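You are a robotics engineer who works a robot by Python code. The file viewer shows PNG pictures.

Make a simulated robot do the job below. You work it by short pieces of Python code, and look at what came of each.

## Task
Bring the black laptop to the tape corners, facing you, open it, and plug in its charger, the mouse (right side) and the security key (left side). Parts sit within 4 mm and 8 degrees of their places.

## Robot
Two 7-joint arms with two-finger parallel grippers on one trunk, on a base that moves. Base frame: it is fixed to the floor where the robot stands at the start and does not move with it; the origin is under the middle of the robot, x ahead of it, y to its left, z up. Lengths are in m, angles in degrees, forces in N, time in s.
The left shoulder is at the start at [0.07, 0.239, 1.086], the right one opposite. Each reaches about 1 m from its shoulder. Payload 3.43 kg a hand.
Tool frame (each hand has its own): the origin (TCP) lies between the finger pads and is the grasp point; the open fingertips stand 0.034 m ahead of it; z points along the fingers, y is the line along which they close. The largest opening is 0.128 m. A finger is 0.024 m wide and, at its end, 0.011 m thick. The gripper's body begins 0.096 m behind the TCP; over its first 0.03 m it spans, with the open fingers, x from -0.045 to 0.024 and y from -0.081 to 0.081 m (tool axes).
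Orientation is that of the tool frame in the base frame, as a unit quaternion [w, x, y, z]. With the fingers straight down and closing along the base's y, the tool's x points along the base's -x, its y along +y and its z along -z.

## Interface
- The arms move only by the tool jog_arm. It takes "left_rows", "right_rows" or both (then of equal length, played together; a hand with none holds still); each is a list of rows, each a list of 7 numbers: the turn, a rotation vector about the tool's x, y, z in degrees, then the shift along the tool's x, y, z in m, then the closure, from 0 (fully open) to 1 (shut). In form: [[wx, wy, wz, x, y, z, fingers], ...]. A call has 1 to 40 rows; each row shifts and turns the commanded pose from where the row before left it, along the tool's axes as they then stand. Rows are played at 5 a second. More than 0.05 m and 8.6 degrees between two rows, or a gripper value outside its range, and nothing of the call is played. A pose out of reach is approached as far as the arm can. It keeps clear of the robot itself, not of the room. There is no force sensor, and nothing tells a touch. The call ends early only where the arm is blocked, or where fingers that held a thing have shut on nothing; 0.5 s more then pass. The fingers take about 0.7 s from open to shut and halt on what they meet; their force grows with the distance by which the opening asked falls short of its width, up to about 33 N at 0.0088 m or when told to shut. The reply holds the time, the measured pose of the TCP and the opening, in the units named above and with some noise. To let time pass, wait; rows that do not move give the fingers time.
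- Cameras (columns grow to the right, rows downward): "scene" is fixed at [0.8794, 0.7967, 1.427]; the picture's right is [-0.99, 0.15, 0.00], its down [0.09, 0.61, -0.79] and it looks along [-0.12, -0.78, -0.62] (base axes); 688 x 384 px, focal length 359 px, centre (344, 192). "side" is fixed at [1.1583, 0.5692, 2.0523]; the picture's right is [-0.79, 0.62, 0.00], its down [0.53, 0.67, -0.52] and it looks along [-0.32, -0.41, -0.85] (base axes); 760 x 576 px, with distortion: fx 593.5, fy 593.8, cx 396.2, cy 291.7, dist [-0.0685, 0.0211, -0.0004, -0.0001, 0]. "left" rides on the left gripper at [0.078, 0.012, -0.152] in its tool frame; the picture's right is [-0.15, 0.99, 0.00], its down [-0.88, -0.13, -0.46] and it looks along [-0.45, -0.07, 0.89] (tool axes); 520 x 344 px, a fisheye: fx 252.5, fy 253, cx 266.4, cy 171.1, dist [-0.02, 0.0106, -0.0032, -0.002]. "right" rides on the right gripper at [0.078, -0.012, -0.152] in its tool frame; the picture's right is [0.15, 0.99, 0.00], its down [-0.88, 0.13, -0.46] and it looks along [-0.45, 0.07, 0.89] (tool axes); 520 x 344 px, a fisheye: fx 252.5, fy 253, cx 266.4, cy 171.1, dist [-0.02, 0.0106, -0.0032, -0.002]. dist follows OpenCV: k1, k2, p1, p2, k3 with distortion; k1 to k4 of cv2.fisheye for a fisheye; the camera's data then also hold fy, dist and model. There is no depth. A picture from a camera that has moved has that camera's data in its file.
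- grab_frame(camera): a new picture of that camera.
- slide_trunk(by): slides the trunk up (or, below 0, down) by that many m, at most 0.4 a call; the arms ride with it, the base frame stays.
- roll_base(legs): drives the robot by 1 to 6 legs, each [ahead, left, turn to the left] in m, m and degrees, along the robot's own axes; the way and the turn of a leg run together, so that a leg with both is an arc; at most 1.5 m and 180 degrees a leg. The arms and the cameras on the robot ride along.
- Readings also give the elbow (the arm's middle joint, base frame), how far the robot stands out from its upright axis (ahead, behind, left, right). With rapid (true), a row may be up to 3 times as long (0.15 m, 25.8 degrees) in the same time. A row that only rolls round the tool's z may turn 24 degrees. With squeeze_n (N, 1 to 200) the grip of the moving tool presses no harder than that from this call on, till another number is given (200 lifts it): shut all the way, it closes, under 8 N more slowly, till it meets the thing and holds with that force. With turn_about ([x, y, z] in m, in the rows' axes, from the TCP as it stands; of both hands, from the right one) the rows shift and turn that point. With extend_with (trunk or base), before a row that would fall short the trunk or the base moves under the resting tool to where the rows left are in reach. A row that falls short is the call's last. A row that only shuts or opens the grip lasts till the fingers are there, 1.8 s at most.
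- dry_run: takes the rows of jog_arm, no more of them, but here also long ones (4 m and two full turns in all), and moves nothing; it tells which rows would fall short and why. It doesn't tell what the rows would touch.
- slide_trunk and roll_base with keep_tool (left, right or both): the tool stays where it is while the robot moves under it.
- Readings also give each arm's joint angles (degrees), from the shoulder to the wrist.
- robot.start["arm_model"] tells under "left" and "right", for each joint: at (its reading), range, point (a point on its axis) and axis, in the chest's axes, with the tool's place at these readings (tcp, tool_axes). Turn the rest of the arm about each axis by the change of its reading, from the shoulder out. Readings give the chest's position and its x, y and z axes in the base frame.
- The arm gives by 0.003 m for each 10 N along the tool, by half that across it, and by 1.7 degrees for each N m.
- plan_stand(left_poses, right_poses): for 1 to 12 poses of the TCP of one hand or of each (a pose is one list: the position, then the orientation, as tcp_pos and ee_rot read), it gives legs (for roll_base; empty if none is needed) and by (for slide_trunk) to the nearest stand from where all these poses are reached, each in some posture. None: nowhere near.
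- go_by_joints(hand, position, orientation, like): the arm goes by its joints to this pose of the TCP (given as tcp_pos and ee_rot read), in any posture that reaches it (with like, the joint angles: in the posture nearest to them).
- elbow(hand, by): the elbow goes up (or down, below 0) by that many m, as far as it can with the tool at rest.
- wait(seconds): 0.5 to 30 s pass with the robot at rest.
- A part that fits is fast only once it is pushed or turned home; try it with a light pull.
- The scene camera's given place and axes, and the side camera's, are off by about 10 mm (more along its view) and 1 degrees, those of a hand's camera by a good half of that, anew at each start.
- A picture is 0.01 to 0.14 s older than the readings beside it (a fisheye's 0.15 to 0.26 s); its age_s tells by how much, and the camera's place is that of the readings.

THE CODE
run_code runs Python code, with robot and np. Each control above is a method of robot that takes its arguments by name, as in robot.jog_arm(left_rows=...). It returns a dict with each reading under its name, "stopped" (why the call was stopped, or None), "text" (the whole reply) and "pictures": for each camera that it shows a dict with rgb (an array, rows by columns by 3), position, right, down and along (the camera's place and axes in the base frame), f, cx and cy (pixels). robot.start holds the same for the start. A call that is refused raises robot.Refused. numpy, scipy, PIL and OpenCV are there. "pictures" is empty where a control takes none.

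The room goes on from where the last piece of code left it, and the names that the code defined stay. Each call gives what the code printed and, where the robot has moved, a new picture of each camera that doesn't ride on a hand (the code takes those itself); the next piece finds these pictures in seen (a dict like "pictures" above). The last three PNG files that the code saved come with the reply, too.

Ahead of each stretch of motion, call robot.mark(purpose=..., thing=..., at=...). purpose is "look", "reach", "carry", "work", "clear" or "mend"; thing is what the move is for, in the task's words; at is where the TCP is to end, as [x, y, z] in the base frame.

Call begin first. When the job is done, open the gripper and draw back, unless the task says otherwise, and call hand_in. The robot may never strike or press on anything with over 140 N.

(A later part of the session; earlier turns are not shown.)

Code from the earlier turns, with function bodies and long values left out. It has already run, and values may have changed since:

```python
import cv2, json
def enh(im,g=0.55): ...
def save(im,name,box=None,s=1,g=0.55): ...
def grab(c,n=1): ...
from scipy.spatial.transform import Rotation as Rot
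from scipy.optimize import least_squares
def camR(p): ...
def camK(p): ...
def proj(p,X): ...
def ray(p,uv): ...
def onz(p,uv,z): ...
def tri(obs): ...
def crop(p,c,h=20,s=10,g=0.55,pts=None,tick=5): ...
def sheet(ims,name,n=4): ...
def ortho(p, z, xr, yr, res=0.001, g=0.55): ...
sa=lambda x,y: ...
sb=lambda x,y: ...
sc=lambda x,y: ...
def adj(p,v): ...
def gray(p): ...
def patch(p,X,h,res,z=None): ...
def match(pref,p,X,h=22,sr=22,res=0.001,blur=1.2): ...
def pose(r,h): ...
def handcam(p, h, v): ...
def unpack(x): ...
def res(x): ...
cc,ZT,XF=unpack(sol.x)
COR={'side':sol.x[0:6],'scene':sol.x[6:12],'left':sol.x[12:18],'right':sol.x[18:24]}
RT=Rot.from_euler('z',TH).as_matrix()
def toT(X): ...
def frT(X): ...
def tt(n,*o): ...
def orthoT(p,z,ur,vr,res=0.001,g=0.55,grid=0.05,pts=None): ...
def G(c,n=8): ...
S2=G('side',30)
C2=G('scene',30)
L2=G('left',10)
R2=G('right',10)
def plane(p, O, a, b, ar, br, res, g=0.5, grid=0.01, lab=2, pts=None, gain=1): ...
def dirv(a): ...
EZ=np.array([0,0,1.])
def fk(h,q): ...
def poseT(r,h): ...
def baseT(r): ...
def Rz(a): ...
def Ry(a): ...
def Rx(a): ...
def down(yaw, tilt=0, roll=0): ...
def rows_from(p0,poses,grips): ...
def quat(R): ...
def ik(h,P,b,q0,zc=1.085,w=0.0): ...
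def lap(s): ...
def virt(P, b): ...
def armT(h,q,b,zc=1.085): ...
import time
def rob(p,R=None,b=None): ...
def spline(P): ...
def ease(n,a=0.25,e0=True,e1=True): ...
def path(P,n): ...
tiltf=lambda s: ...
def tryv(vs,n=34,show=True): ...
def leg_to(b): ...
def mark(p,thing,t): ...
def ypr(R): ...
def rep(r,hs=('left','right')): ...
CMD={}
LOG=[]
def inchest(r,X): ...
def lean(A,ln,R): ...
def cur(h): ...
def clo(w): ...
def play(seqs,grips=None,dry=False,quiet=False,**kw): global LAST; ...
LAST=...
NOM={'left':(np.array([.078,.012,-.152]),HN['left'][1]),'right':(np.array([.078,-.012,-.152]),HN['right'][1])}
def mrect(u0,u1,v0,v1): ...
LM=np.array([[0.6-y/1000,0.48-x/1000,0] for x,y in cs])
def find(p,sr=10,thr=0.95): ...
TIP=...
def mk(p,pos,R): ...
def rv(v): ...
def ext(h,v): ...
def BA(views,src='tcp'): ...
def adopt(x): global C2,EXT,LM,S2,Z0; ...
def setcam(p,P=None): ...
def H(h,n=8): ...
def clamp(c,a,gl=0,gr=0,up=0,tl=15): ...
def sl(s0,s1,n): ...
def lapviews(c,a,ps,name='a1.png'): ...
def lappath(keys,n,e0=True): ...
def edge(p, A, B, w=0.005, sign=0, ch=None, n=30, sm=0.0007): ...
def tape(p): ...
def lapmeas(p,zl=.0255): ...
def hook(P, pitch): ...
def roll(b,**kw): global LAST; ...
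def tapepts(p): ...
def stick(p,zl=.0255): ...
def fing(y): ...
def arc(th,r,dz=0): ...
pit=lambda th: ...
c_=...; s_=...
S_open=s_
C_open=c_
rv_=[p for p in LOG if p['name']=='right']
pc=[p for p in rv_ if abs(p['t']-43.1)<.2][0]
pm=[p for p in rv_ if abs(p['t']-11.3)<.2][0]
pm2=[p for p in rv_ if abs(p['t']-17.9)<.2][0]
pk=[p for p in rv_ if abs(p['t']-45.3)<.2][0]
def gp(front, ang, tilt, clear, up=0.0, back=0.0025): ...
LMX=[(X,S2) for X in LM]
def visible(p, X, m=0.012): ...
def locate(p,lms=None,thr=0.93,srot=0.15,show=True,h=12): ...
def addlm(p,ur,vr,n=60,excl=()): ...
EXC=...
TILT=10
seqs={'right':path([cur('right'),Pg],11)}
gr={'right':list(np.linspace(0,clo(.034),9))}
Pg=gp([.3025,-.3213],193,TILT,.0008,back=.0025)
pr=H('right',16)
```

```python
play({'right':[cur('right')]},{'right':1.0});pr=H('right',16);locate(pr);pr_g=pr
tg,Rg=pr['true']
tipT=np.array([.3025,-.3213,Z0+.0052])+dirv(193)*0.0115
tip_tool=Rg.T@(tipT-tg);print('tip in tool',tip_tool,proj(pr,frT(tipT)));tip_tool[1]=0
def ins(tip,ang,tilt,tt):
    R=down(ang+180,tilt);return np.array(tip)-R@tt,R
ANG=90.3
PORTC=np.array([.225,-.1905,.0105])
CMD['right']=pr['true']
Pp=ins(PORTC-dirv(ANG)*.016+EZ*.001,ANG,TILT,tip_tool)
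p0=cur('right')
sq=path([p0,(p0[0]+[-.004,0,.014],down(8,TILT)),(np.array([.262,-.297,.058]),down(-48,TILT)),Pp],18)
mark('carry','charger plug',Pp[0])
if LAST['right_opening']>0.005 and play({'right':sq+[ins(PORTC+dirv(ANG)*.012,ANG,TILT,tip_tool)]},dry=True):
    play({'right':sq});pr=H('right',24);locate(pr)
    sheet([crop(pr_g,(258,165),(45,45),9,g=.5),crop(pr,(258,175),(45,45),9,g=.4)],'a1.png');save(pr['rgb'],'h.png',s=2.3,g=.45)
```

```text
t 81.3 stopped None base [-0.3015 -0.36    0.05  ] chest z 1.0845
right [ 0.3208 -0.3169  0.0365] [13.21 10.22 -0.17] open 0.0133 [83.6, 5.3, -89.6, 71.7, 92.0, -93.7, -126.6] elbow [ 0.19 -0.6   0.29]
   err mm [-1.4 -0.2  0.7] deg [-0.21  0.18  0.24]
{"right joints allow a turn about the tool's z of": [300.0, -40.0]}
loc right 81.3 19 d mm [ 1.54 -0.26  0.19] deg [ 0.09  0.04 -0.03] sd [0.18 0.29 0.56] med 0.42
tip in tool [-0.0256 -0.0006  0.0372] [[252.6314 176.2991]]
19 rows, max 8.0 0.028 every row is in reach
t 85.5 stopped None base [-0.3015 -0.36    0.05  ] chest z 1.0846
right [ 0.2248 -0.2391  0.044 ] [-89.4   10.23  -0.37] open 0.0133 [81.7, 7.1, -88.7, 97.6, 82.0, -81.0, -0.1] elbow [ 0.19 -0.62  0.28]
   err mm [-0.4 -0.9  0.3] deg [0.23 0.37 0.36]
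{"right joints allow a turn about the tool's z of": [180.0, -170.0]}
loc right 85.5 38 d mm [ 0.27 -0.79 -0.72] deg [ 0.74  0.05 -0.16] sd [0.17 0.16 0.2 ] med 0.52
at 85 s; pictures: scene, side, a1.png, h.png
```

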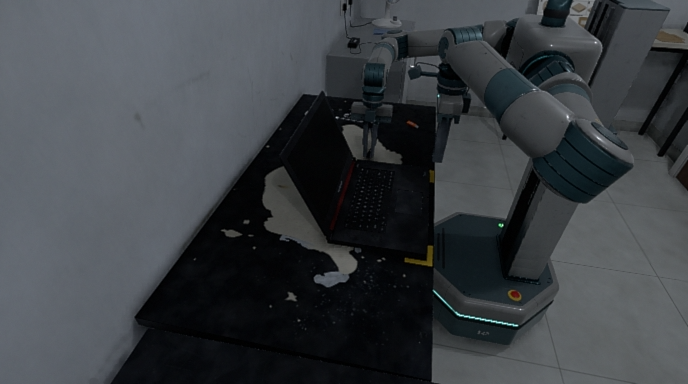

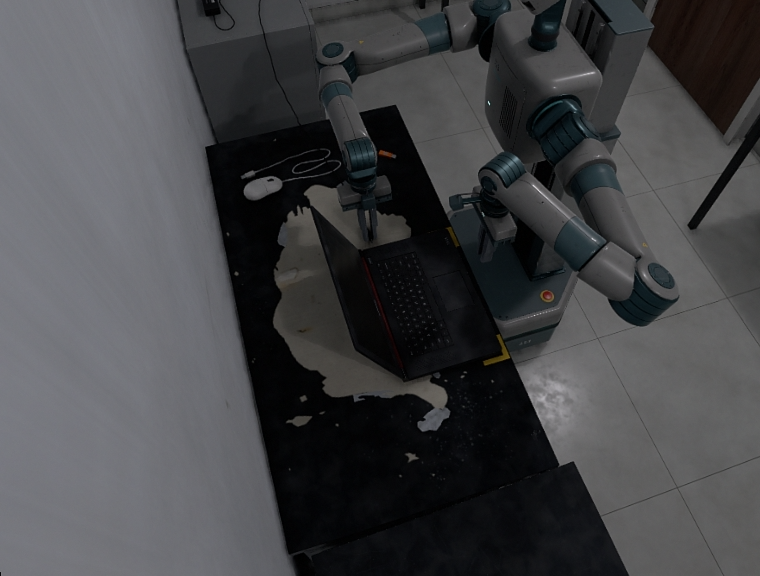

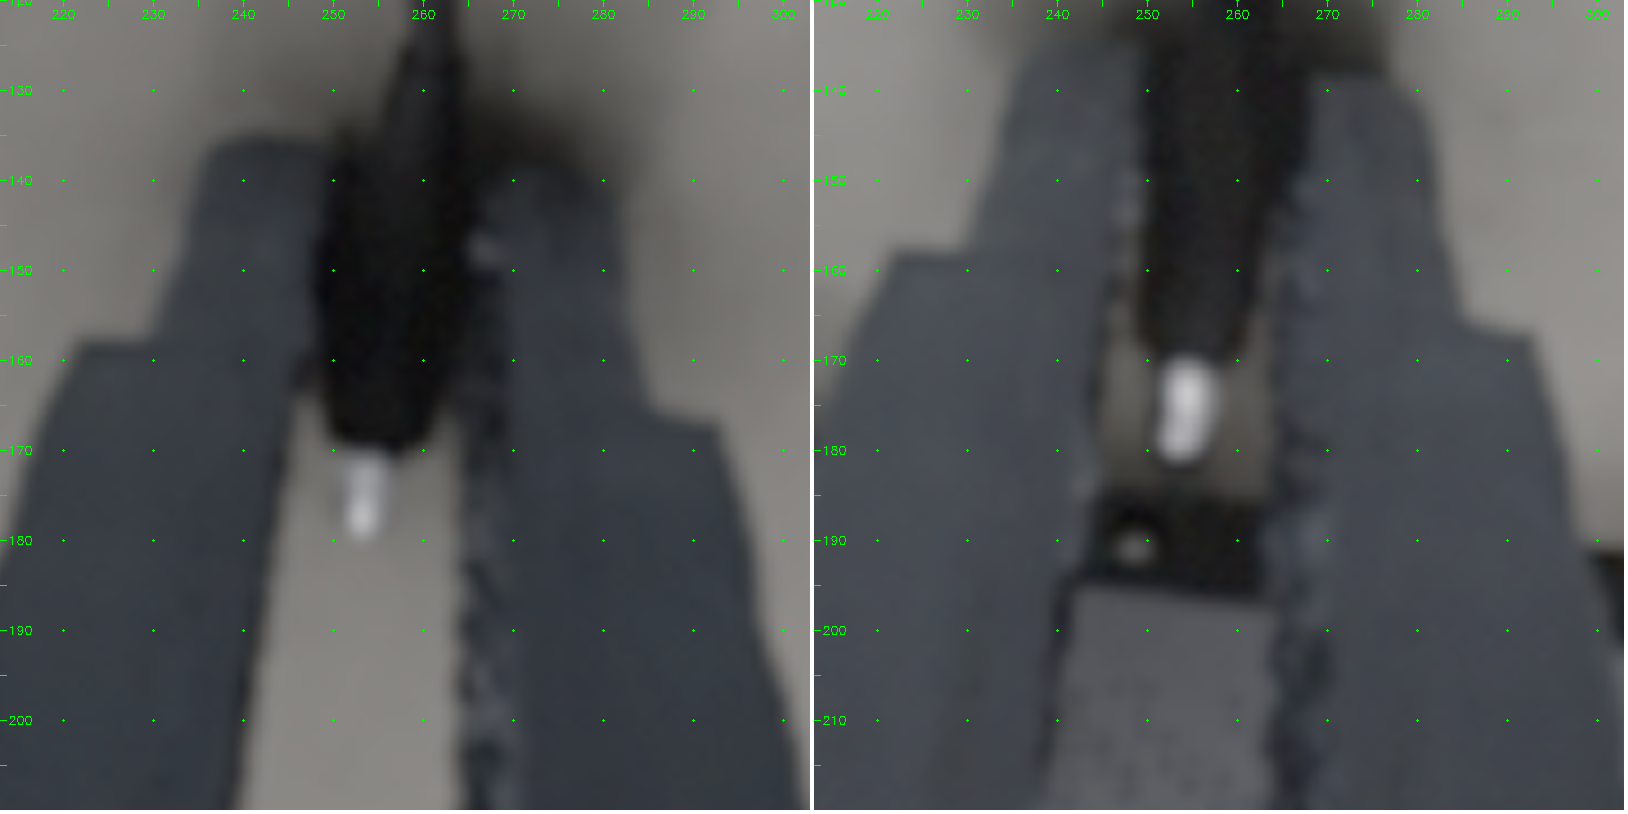

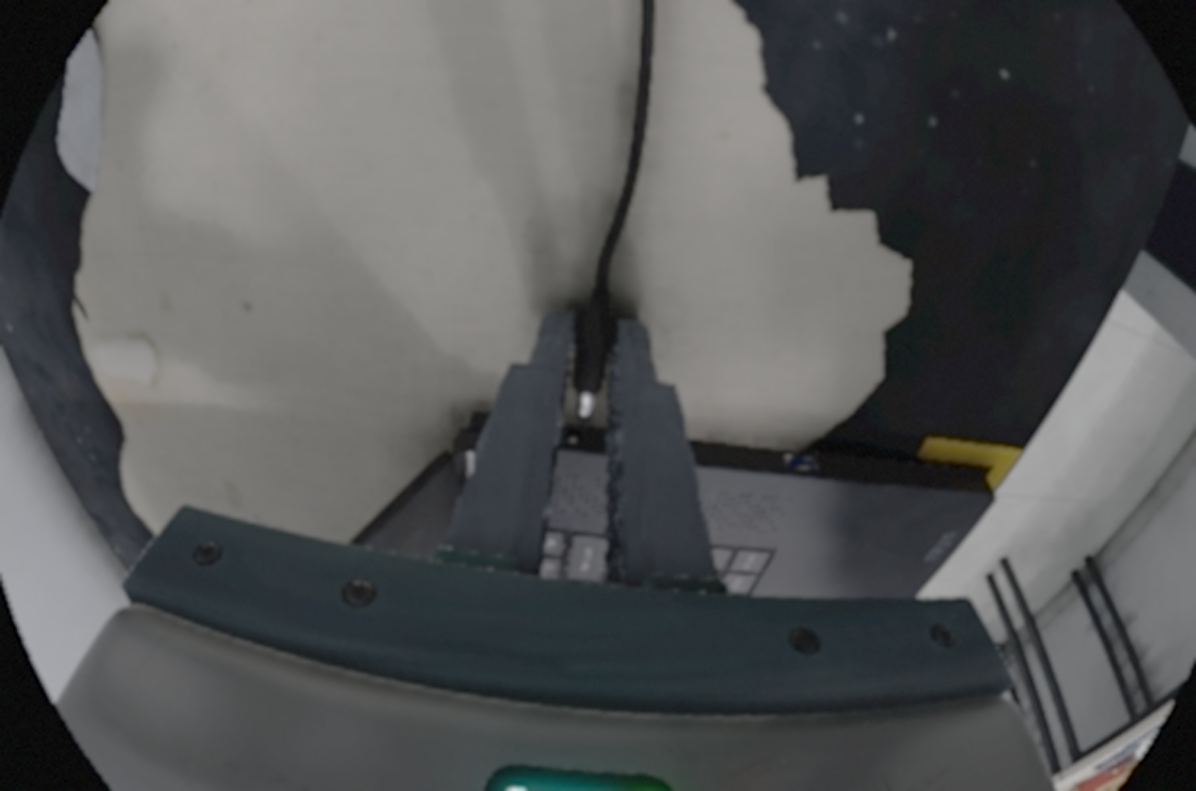

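```python
for p in LOG[-14:]+LOG[:6]:
    print(p['name'],p['t'],np.degrees(Rot.from_matrix((RT@p['pose'][1]@NOM[p['name']][1]).T@camR(p['raw'])).as_rotvec()).round(2),end=' | ')
print()
def lapmask(X,t):
    if t>38: return -0.0<X[0]<0.29 and abs(X[1])<0.204
    return False
def getobs(p,thr=0.95):
    O=[]
    for X,ref in LMX:
        if ref is p: continue
        Xb=frT(X);uv=proj(p,Xb)[0];d=p['position']-Xb
        if not(16<uv[0]<504 and 16<uv[1]<330) or np.hypot(uv[0]-266,uv[1]-171)>250 or d[2]/np.linalg.norm(d)<0.45 or -d@p['along']<0 or not visible(p,X,.014): continue
        m,s=match(ref,p,Xb,h=12,sr=6,blur=1.3 if ref is S2 else .9)
        if s>thr: O.append((ref,proj(ref,Xb)[0],m))
    return O
def BA2(views):
    allv=[S2]+views;idx={id(p):i for i,p in enumerate(allv)};groups=[]
    for p in views:
        O=getobs(p)
        for k in set(idx[id(o[0])] for o in O):
            oo=[o for o in O if idx[id(o[0])]==k];groups.append((k,idx[id(p)],np.array([o[1] for o in oo]),np.array([o[2] for o in oo])))
    def PF(x,i): p=views[i];e=x[19+6*i:25+6*i];return p['pose'][0]+e[:3],rv(e[3:])@p['pose'][1]
    def f(x):
        E={'left':ext('left',x[6:12]),'right':ext('right',x[12:18])};cs=[handcam(S2['raw'],None,x[:6])]
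        for i,p in enumerate(views):
            t,R=PF(x,i);t,R=frT(t),RT@R;et,eR=E[p['name']];cs.append(mk(p['raw'],t+R@et,R@eR))
        r=[((proj(cs[j],onz(cs[k],a,x[18]))-b)/(0.45 if k==0 else 0.25)).ravel() for k,j,a,b in groups]
        for h,p in(('left',L2),('right',R2)): r.append(((proj(mk(p['raw'],*E[h]),[a for a,b in TIP[h]])-[b for a,b in TIP[h]])/0.6).ravel())
        r.append(x[:18]/np.r_[[.007,.007,.012,.7,.7,.7],[.004,.004,.007,.4,.4,.4]*2]);r.append(x[19:]/np.array([.0015,.0015,.0015,.1,.1,.1]*len(views)))
        return np.concatenate(r)
    x0=np.r_[COR['side'],COR['left'],COR['right'],ZT+Z0,np.zeros(6*len(views))]
    s=least_squares(f,x0,loss='soft_l1',f_scale=2,x_scale='jac',max_nfev=15);s=least_squares(f,s.x,loss='cauchy',f_scale=1.5,x_scale='jac',max_nfev=25);x=s.x
    sd=np.sqrt(np.diag(np.linalg.inv(s.jac.T@s.jac)))
    print(x[:18].reshape(3,6),x[18],'\nsd',sd[:19],'med',np.median(np.abs(s.fun)))
    for i,p in enumerate(views): print(p['name'],p['t'],sum(len(g[2]) for g in groups if g[1]==i+1),(x[19+6*i:22+6*i]*1000).round(1),x[22+6*i:25+6*i].round(2))
    return x,[PF(x,i) for i in range(len(views))]
views=[p for p in LOG if (p['name']=='right' and p['t'] not in(6.2,0,51.0,53.7,66.5,81.3,30.1,34.6,36.9)) or (p['name']=='left' and p['t'] in(0,6.2,48.0))]
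t0=time.time();xx,PFs=BA2(views);print(time.time()-t0)
```

```text
left 48.0 [-0.07  0.02  0.02] | left 49.8 [ 0.04 -0.06 -0.03] | left 51.0 [-0.06 -0.15 -0.09] | right 51.0 [ 0.06 -0.13 -0.01] | left 53.7 [ 0.04 -0.06 -0.16] | right 53.7 [ 0.14 -0.12 -0.03] | left 55.9 [ 0.07 -0.07  0.14] | left 59.9 [-0.02 -0.02  0.06] | left 66.5 [-0.03 -0.02  0.08] | right 66.5 [ 0.08 -0.08  0.06] | right 79.4 [ 0.06 -0.13 -0.01] | right 80.8 [ 0.22 -0.18 -0.14] | right 81.3 [ 0.19 -0.19 -0.11] | right 85.5 [ 0.02 -0.24  0.03] | left 6.2 [-0.07  0.01 -0.06] | right 6.2 [ 0.05 -0.15 -0.11] | left 11.3 [-0.05  0.06  0.14] | right 11.3 [ 0.15 -0.09  0.1 ] | right 17.9 [ 0.   -0.03 -0.1 ] | left 0 [-0.  0. -0.] | 
[[-0.0025  0.0014 -0.0039 -0.3032 -0.0439 -0.291 ]
 [-0.0055  0.0013  0.01   -0.1657 -0.0399  0.3224]
 [ 0.007  -0.001   0.0011 -0.7282  0.1225 -0.0576]] 0.7490395266554374 
sd [0.0022 0.002  0.0026 0.0699 0.0765 0.0842 0.0004 0.0005 0.0008 0.104  0.0873 0.099  0.0004 0.0005 0.0007 0.0848 0.075  0.0927 0.0009] med 0.310125405117437
left 6.2 79 [-0.2 -0.8  1.9] [ 0.01 -0.    0.08]
right 11.3 38 [-0.5  1.1  0.2] [-0.03  0.04 -0.07]
right 17.9 22 [-0.3  0.   0.1] [0.03 0.01 0.18]
left 0 68 [-0.5  0.3  0.5] [-0.   -0.02 -0.01]
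right 22.5 19 [-0.5  0.1 -0.9] [0.02 0.01 0.  ]
right 25.0 15 [ 1.3 -0.6 -1.2] [-0.02 -0.05  0.08]
right 38.3 2 [-0.1 -0.1  0. ] [ 0.  0. -0.]
right 43.1 24 [ 0.7 -0.3 -0.5] [-0.03  0.01 -0.06]
right 45.3 14 [-0.5  1.9  0.7] [-0.01  0.03  0.06]
left 48.0 7 [-0.2 -0.8 -0.6] [ 0.02 -0.01 -0.01]
right 79.4 21 [ 0.9  1.  -0.2] [ 0.03 -0.03 -0.02]
right 80.8 20 [ 0.8 -0.5  0.7] [ 0.03 -0.02 -0.04]
right 85.5 38 [-0.4 -0.6 -0.1] [ 0.63  0.07 -0.08]
6.446235179901123
at 85 s; pictures: none, as the robot has not moved
```

```python
p79=[p for p in LOG if p['t']==79.4][0]
def centre(p,c,ang,half,z,l=0.006,w=.0035):
    d=dirv(ang);n=dirv(ang+90);c=np.r_[c[:2],z]
    a=edge(p,c-d*l+n*half,c+d*l+n*half,w=w);b=edge(p,c-d*l-n*half,c+d*l-n*half,w=w)
    cam=toT(p['position']);return ((a+b)/2-c)@n*1000,(a-b)@n*1000,((cam-c)@n)/(cam[2]-z)
A_=[]
for p in(S2,C2,pm,pc,p79,L2):
    o=centre(p,np.array([.314,-.3187]),193,.0055 if p is not C2 else .010,.0065,w=.005);print(p['name'],np.round(o,2));A_.append(o)
A_=np.array(A_[:5]);k=np.polyfit(A_[:,2],A_[:,0],1);print('axis z',6.5-k[0],k)
# upper edge of the base's right side
l59=[p for p in LOG if p['t']==59.9][0];r66=[p for p in LOG if p['t']==66.5 and p['name']=='right'][0];locate(l59);locate(r66)
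for p in(S_open,C_open,l59,r66,p79,pr):
    cam=toT(p['position'])
    print(p['name'],round((cam[1]+.19)/(cam[2]-.0195),3),[round(edge(p,(a,-.19,.0195),(b,-.19,.0195),w=.005 if p is not p79 else .003,sign=(1 if cam[1]<-.19 else -1))[1]*1000,1) for a,b in((.14,.165),(.165,.185),(.22,.23))])
sheet([plane(p,[0,-.1905,0],[1,0,0],EZ,(.11,.25),(-.01,.03),.0001,gain=4,grid=.005) for p in(pr,r66,p79)],'a1.png',1)
```

```text
side [-0.2  14.4  -0.74]
scene [-2.   21.   -1.74]
right [ 0.   12.2   0.54]
right [ 0.25 11.5   0.03]
right [ 0.   11.2  -0.01]
left [ 2.95 10.1  -0.8 ]
axis z 5.580961034998662 [ 0.919  -0.0374]
loc left 59.9 127 d mm [-1.06 -0.28 -1.1 ] deg [ 0.11 -0.02 -0.04] sd [0.41 0.37 0.26] med 0.28
loc right 66.5 72 d mm [1.25 0.05 0.12] deg [ 0.12 -0.01 -0.18] sd [0.22 0.16 0.15] med 0.22
side 0.688 [np.float64(-190.2), np.float64(-190.5), np.float64(-189.5)]
scene 1.55 [np.float64(-188.2), np.float64(-188.3), np.float64(-188.3)]
left 0.424 [np.float64(-191.2), np.float64(-190.8), np.float64(-190.3)]
right -1.095 [np.float64(-192.3), np.float64(-192.0), np.float64(-195.0)]
right -0.584 [np.float64(-191.8), np.float64(-191.8), np.float64(-191.1)]
right -0.998 [np.float64(-191.9), np.float64(-191.9), np.float64(-191.5)]
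at 85 s; pictures: a1.png
```

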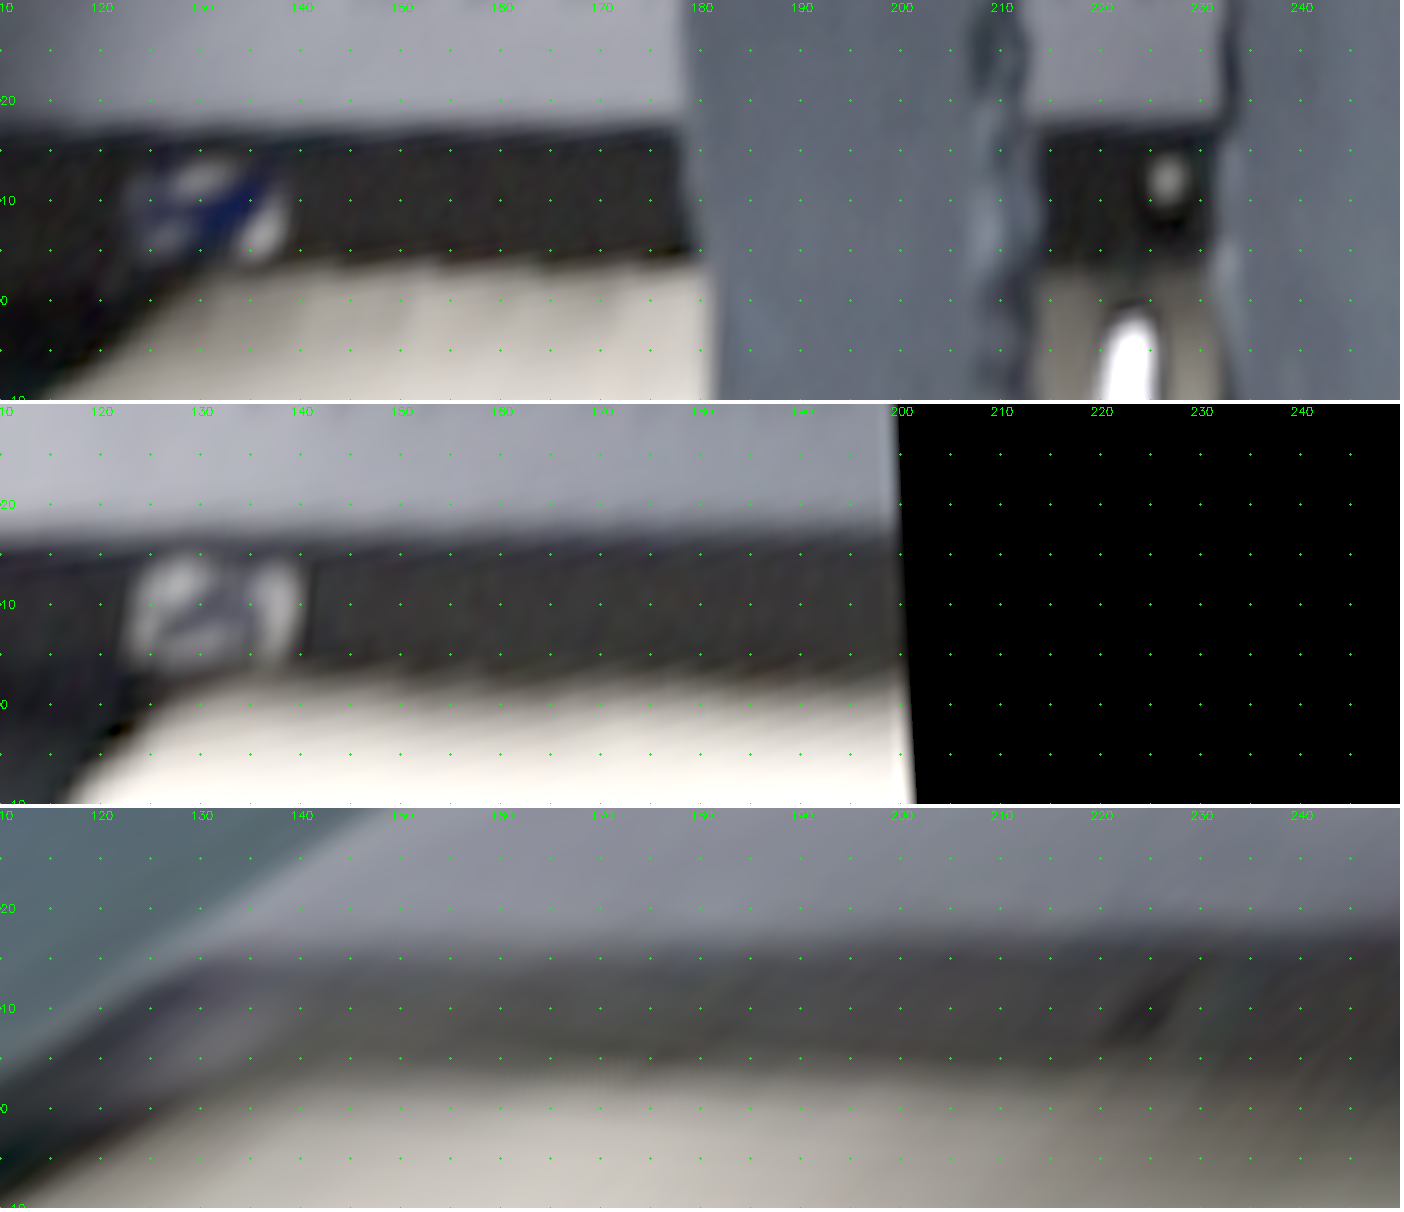

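```python
tipT=toT(onz(pr_g,[(253.4,179.3)],ZT+.0060)[0]);tip_tool=Rg.T@(tipT-tg);print(tipT,tip_tool)
def onv(p,uv,v):
    c=toT(p['position']);d=ray(p,uv)[0]@RT;return c+d*(v-c[1])/d[1]
print(onv(pr,(248.6,190.0),-.1908),'tip now',pr['true'][0]+pr['true'][1]@tip_tool,ypr(pr['true'][1]))
PORTC=np.array([.2268,-.1908,.0105])
def shift(h,d,n=4,R=None,about=None,**kw):
    t,R0=cur(h);P=(t+np.array(d),R0)
    if R is not None:
        a=R0@about;P=(t+a-R@a+np.array(d),R@R0)
    return play({h:path([cur(h),P],n)},**kw)
tipnow=pr['true'][0]+pr['true'][1]@tip_tool
d=PORTC-dirv(ANG)*.0025-tipnow;print(d)
mark('carry','charger plug',cur('right')[0]+d)
shift('right',d,4);pr=H('right',24);locate(pr)
tipnow=pr['true'][0]+pr['true'][1]@tip_tool;print('tip',tipnow)
sheet([crop(pr,(254,178),(25,25),16,g=.4),crop(pr,(254,178),(25,25),16,g=.4,pts=proj(pr,frT([tipnow,PORTC])))],'a1.png')
```

```text
[ 0.2895 -0.3253  0.006 ] [-0.0278  0.0003  0.0362]
[ 0.2268 -0.1908  0.0112] tip now [ 0.2243 -0.2057  0.013 ] [-89.57  10.97  -0.42]
[ 0.0026  0.0124 -0.0025]
t 86.7 stopped None base [-0.3015 -0.36    0.05  ] chest z 1.0846
right [ 0.2281 -0.2254  0.041 ] [-89.39  10.16  -0.28] open 0.0133 [81.5, 5.4, -88.8, 95.6, 81.8, -80.9, -0.5] elbow [ 0.19 -0.61  0.27]
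   err mm [ 0.3  0.4 -0.2] deg [0.16 0.28 0.35]
{"right joints allow a turn about the tool's z of": [180.0, -170.0]}
loc right 86.7 38 d mm [-0.79 -2.04 -0.26] deg [ 0.51  0.2  -0.19] sd [0.18 0.16 0.2 ] med 0.49
tip [ 0.2264 -0.1934  0.0103]
at 87 s; pictures: scene, side, a1.png
```

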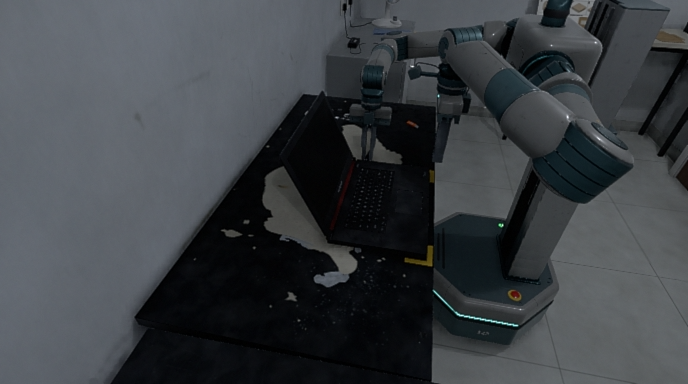

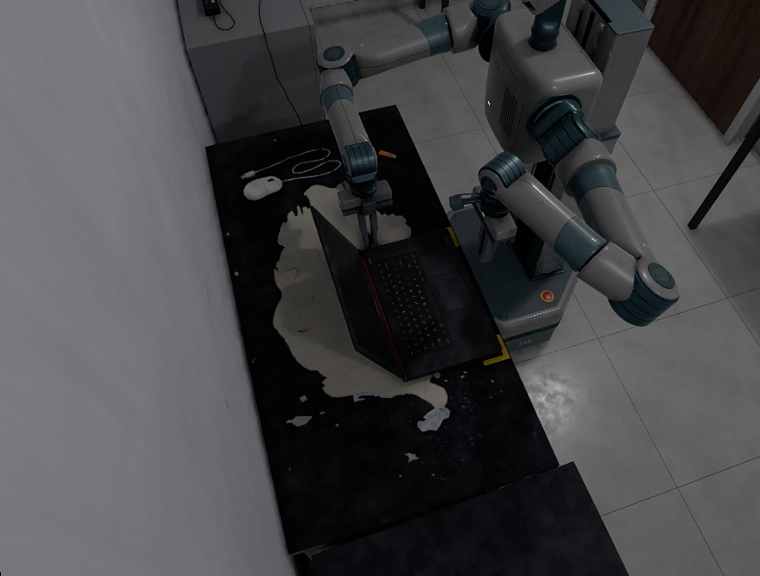

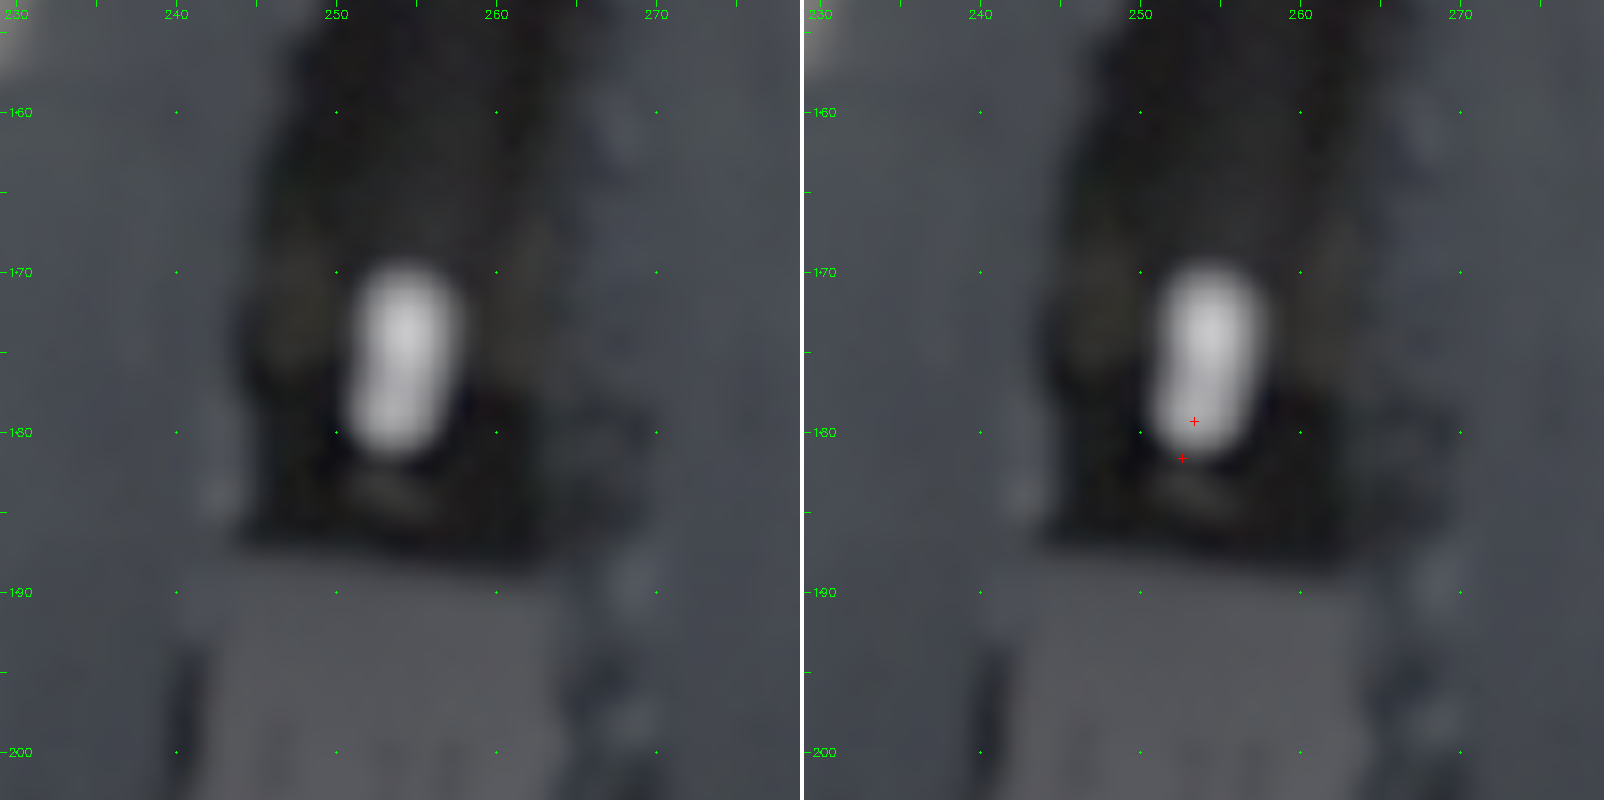

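```python
mark('work','charger plug',cur('right')[0]+dirv(ANG)*.015)
def look(h,tt,c,hw=25,s=16,prev=None,g=.4):
    p=H(h,16);locate(p);T=p.get('true',p['pose']);print('tip',T[0]+T[1]@tt,ypr(T[1]))
    sheet(([crop(prev,c,hw,s,g=g)] if prev else [])+[crop(p,c,hw,s,g=g)],'a1.png');return p
shift('right',dirv(ANG)*.0075+[.0002,0,.0004],4)
pr=look('right',tip_tool,(254,172),prev=pr)
```

```text
t 87.7 stopped None base [-0.3015 -0.3601  0.05  ] chest z 1.0848
right [ 0.2263 -0.2204  0.0424] [-89.46   9.9   -0.32] open 0.0133 [81.5, 4.5, -88.8, 94.7, 81.9, -81.2, -0.5] elbow [ 0.19 -0.6   0.27]
   err mm [-1.7 -2.1  0.8] deg [-0.1   0.32  0.29]
{"right joints allow a turn about the tool's z of": [180.0, -170.0]}
loc right 87.7 36 d mm [ 1.02 -1.19 -1.07] deg [0.06 0.27 0.  ] sd [0.23 0.12 0.28] med 0.44
tip [ 0.2263 -0.188   0.0105] [-89.51   9.96  -0.59]
at 88 s; pictures: scene, side, a1.png
```

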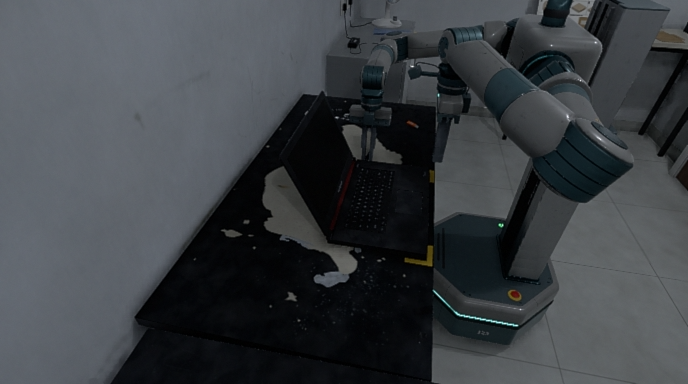

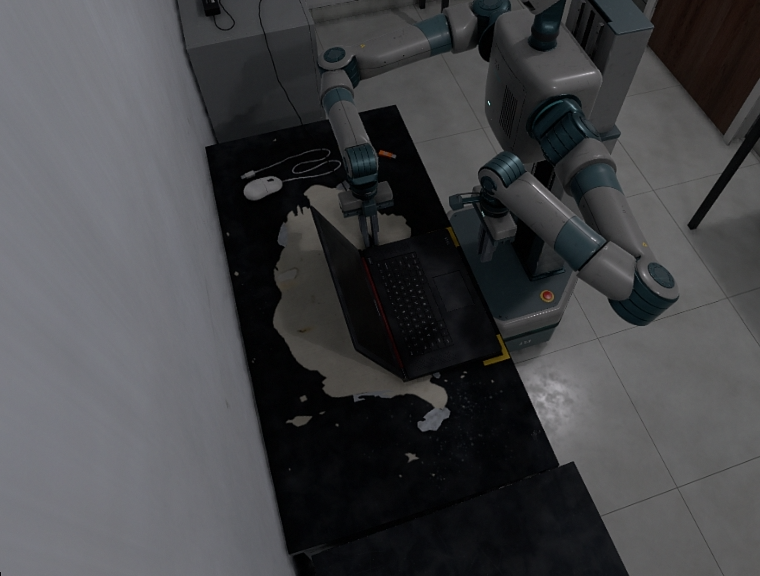

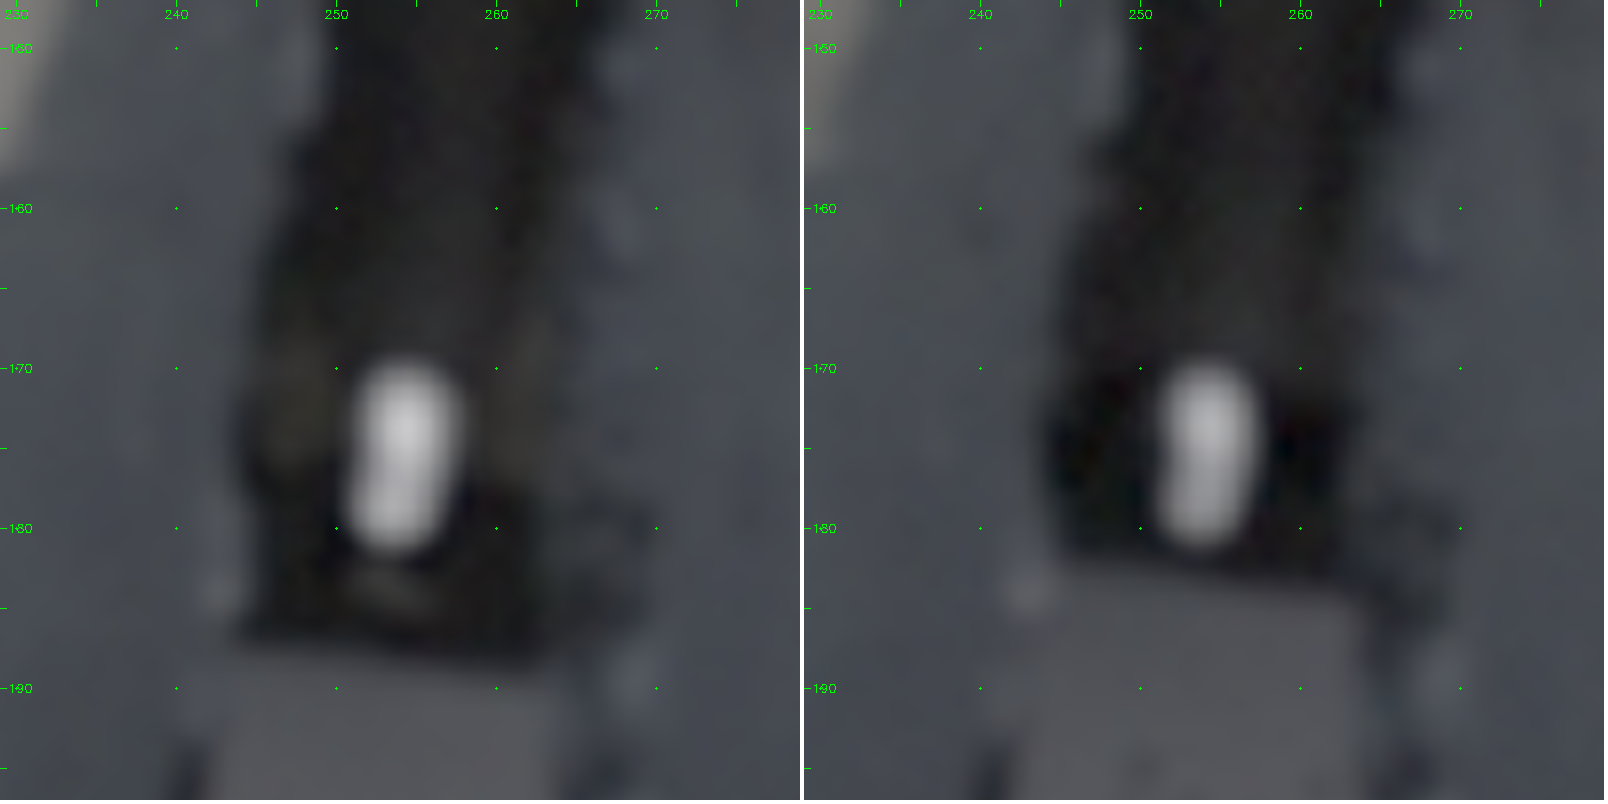

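```python
F=dirv(ANG);t,R=cur('right')
mark('mend','charger plug',t+F*.003-EZ*.0026)
sq=[(t+F*a+EZ*b,R) for a,b in((-.0015,0),(-.003,-.0005),(-.0034,-.002),(-.003,-.0026),(-.0015,-.0026),(.0005,-.0026),(.002,-.0026))]
play({'right':sq});pr=look('right',tip_tool,(254,172),prev=pr)
```

```text
t 89.4 stopped None base [-0.3015 -0.3601  0.05  ] chest z 1.0848
right [ 0.2263 -0.2208  0.0385] [-89.47   9.65  -0.36] open 0.0133 [81.4, 4.3, -88.9, 94.4, 81.8, -81.4, -0.6] elbow [ 0.19 -0.6   0.27]
   err mm [-1.6 -4.5 -0.5] deg [-0.35  0.35  0.29]
{"right joints allow a turn about the tool's z of": [180.0, -170.0]}
loc right 89.4 36 d mm [ 1.03 -0.59  0.41] deg [ 0.09  0.21 -0.03] sd [0.23 0.13 0.27] med 0.55
tip [ 0.2264 -0.1879  0.0079] [-89.54   9.74  -0.57]
at 89 s; pictures: scene, side, a1.png
```

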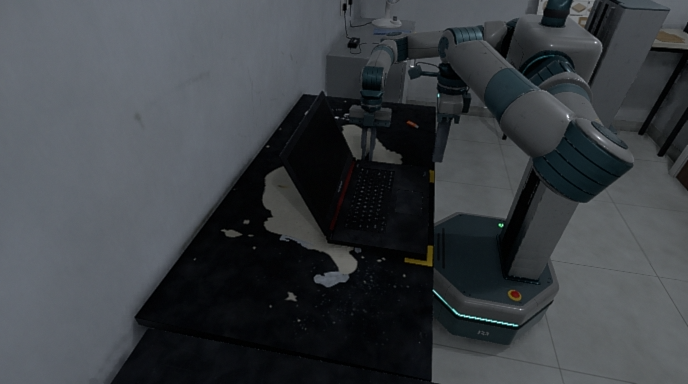

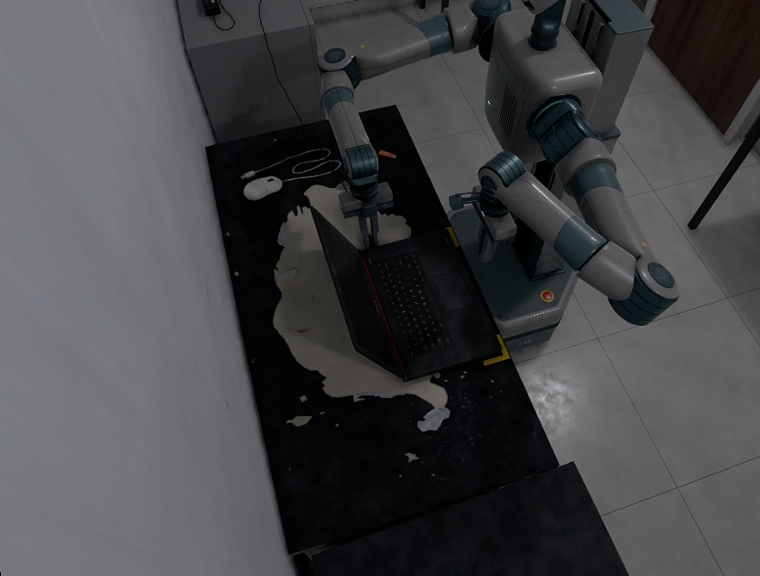

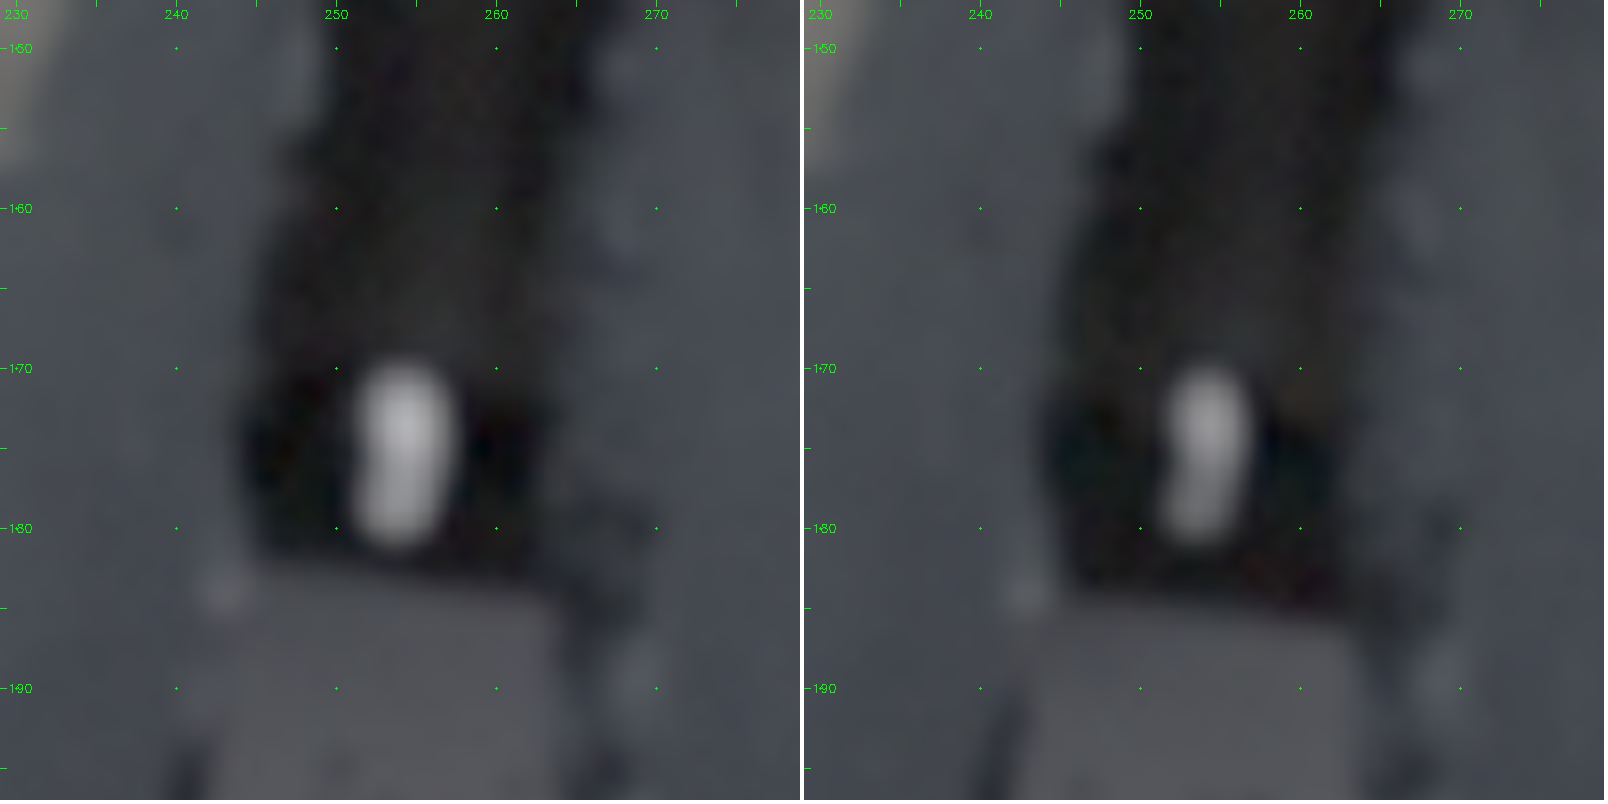

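```python
p85=[p for p in LOG if p['t']==85.5][0];p86=[p for p in LOG if p['t']==86.7][0];p87=[p for p in LOG if p['t']==87.7][0];p89=pr
np.set_printoptions(linewidth=220)
print(np.arange(241,259));
for y in range(183,198): print(y,gray(p85)[y,241:259].round(0).astype(int))
print(np.arange(245,263))
for y in range(167,190): print(y,gray(p86)[y,245:263].round(0).astype(int),gray(p89)[y,245:263].round(0).astype(int))
def boost(p,k): return (np.asarray(p['rgb'])*k).clip(0,255)
s_=G('side',24);c_=G('scene',24)
for p in(S_open,s_): print([round(edge(p,(a,v,.0185),(b,v,.0185),w=w)[1]*1000,1) for a,b,v,w in((.13,.165,-.19,.005),(.22,.25,.203,.006))])
sheet([crop(boost(p85,8),(250,190),12,24,g=.8),crop(boost(p85,5),(348,201),12,24,g=.8),crop(boost(C2,10),(280,324),12,24,g=.8),crop(boost(C2,10),(233,324),12,24,g=.8),crop(boost(s_,2),(372,238),18,16,g=.6),crop(boost(c_,2),(369,152),18,16,g=.6)],'a1.png',3)
```

```text
[241 242 243 244 245 246 247 248 249 250 251 252 253 254 255 256 257 258]
183 [13 16 18 15 10  7  6  6  6  6  5  4  4  4  4  5  7  9]
184 [13 18 19 14  7  4  4  4  4  4  4  3  3  4  4  5  5  7]
185 [13 15 15  9  4  2  2  2  2  2  2  2  2  2  3  3  3  4]
186 [12 12 10  5  2  1  1  1  1  1  1  1  1  2  1  1  1  2]
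187 [11 11  8  4  2  1  1  0  0  0  1  1  1  1  1  1  1  1]
188 [12 11  9  4  2  1  0  0  0  0  0  1  1  1  1  1  1  1]
189 [12 12  8  3  1  1  1  3  3  2  1  0  1  1  1  1  1  1]
190 [13 12  8  3  2  2  5 10 11  6  2  1  1  1  1  1  1  1]
191 [14 11  6  3  2  3  8 15 16  9  3  1  1  1  1  1  1  1]
192 [13 10  5  2  2  2  5  9 10  6  2  1  1  1  1  1  1  1]
193 [9 6 3 2 1 1 2 2 3 2 1 1 1 1 1 1 1 1]
194 [5 4 2 2 2 1 1 1 1 1 1 1 1 1 1 1 1 1]
195 [4 4 5 6 5 4 4 4 3 3 2 2 2 2 1 1 1 1]
196 [ 4  7 11 12 12 11 10  9  8  8  7  6  5  4  4  3  3  3]
197 [ 4  9 14 16 16 15 15 14 14 14 13 12 12 11 10  9  8  8]
[245 246 247 248 249 250 251 252 253 254 255 256 257 258 259 260 261 262]
167 [4 2 2 2 2 2 2 2 3 3 4 4 4 4 3 2 3 5] [4 2 2 1 1 2 1 2 3 3 4 4 4 4 3 2 2 3]
168 [4 2 3 3 2 2 2 2 3 3 4 4 4 3 3 3 4 5] [4 2 2 2 1 2 2 2 3 3 4 4 4 4 3 3 2 3]
169 [5 4 4 4 3 2 2 2 4 6 6 5 4 3 3 3 4 6] [5 2 2 2 2 2 2 2 3 4 4 4 4 4 3 3 3 3]
170 [ 6  5  5  5  4  2  2  7 18 26 24 14  6  3  3  4  5  6] [ 5  3  2  2  2  2  2  3  7 11 10  6  3  3  3  3  3  3]
171 [ 5  4  4  4  4  3  4 20 43 60 57 37 16  5  3  4  5  6] [ 3  2  2  2  2  2  2  6 20 30 27 13  3  2  2  3  3  3]
172 [ 3  3  4  4  4  3  8 33 71 99 95 63 28  9  4  4  5  5] [ 2  1  1  1  2  2  3 13 35 51 46 24  4  1  3  3  3  3]
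173 [  3   3   4   4   4   4  11  42  91 128 122  81  36  12   4   4   4   5] [ 2  1  0  0  1  2  3 16 43 64 59 33  6  1  1  2  2  2]
174 [  2   3   4   4   3   4  11  44  96 135 130  85  37  11   4   4   5   5] [ 1  1  1  0  1  2  3 14 42 64 60 34  6  0  0  1  1  2]
175 [  2   3   4   3   3   3  10  40  87 122 117  76  32   9   4   4   5   6] [ 1  1  1  0  1  1  1  9 34 53 51 29  6  0  0  0  1  2]
176 [  1   2   2   2   1   2  10  40  78 104  98  63  25   6   3   3   5   5] [ 1  1  1  1  1  1  1  8 26 41 38 21  4  1  1  1  1  1]
177 [ 1  1  1  1  1  2 14 45 79 95 83 50 17  3  2  2  3  4] [ 1  1  1  1  1  1  2 10 25 33 29 14  2  1  1  1  1  2]
178 [ 2  1  1  1  1  2 19 54 88 95 74 40 10  1  1  1  1  2] [ 2  1  1  1  1  1  3 14 27 30 24  9  2  1  1  1  1  2]
179 [ 4  1  1  1  1  2 18 56 88 89 65 31  5  1  1  1  1  2] [ 3  1  1  1  1  1  4 15 26 27 19  6  1  1  1  1  1  2]
180 [ 4  1  1  1  1  1  9 37 60 60 41 16  2  1  1  1  1  2] [ 4  1  1  1  1  1  2  8 17 16  9  3  1  1  1  1  1  2]
181 [ 4  2  1  1  1  0  2 12 23 22 13  3  1  1  1  1  1  2] [4 1 1 1 1 1 1 3 5 4 3 1 1 1 1 1 1 1]
182 [5 2 1 1 0 0 1 3 5 4 1 1 1 1 1 1 1 2] [5 2 1 1 1 1 1 1 1 1 1 1 1 1 1 1 1 1]
183 [5 2 1 1 0 1 2 5 6 4 2 1 1 1 1 1 1 2] [7 2 1 1 1 1 1 1 1 1 1 1 1 1 1 1 1 1]
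184 [5 1 1 1 1 1 2 4 5 5 4 2 1 1 1 1 1 1] [9 5 4 3 3 3 2 2 2 2 2 2 2 1 1 1 1 1]
185 [3 1 1 1 1 1 1 2 3 3 3 2 1 1 1 1 1 1] [10  8  8  7  7  7  7  6  6  5  5  5  4  4  2  2  2  2]
186 [2 1 1 1 1 1 1 1 1 1 1 1 1 1 1 1 1 1] [11 11 11 11 11 11 11 11 11 11 10 10  9  8  7  7  6  5]
187 [4 3 3 3 3 2 2 2 1 1 1 1 1 1 1 1 1 1] [12 12 12 12 13 13 14 14 14 14 14 14 14 13 13 13 13 11]
188 [9 9 8 8 7 7 6 5 4 3 3 3 3 2 2 2 2 3] [13 13 13 13 14 14 15 14 15 15 15 16 15 15 15 16 16 15]
189 [13 13 13 12 12 12 11 11 10  9  9  8  8  7  6  6  5  6] [14 14 13 13 14 15 15 15 15 15 16 15 15 16 16 17 17 16]
[np.float64(-191.0), np.float64(198.4)]
[np.float64(-191.1), np.float64(198.4)]
at 89 s; pictures: a1.png
```

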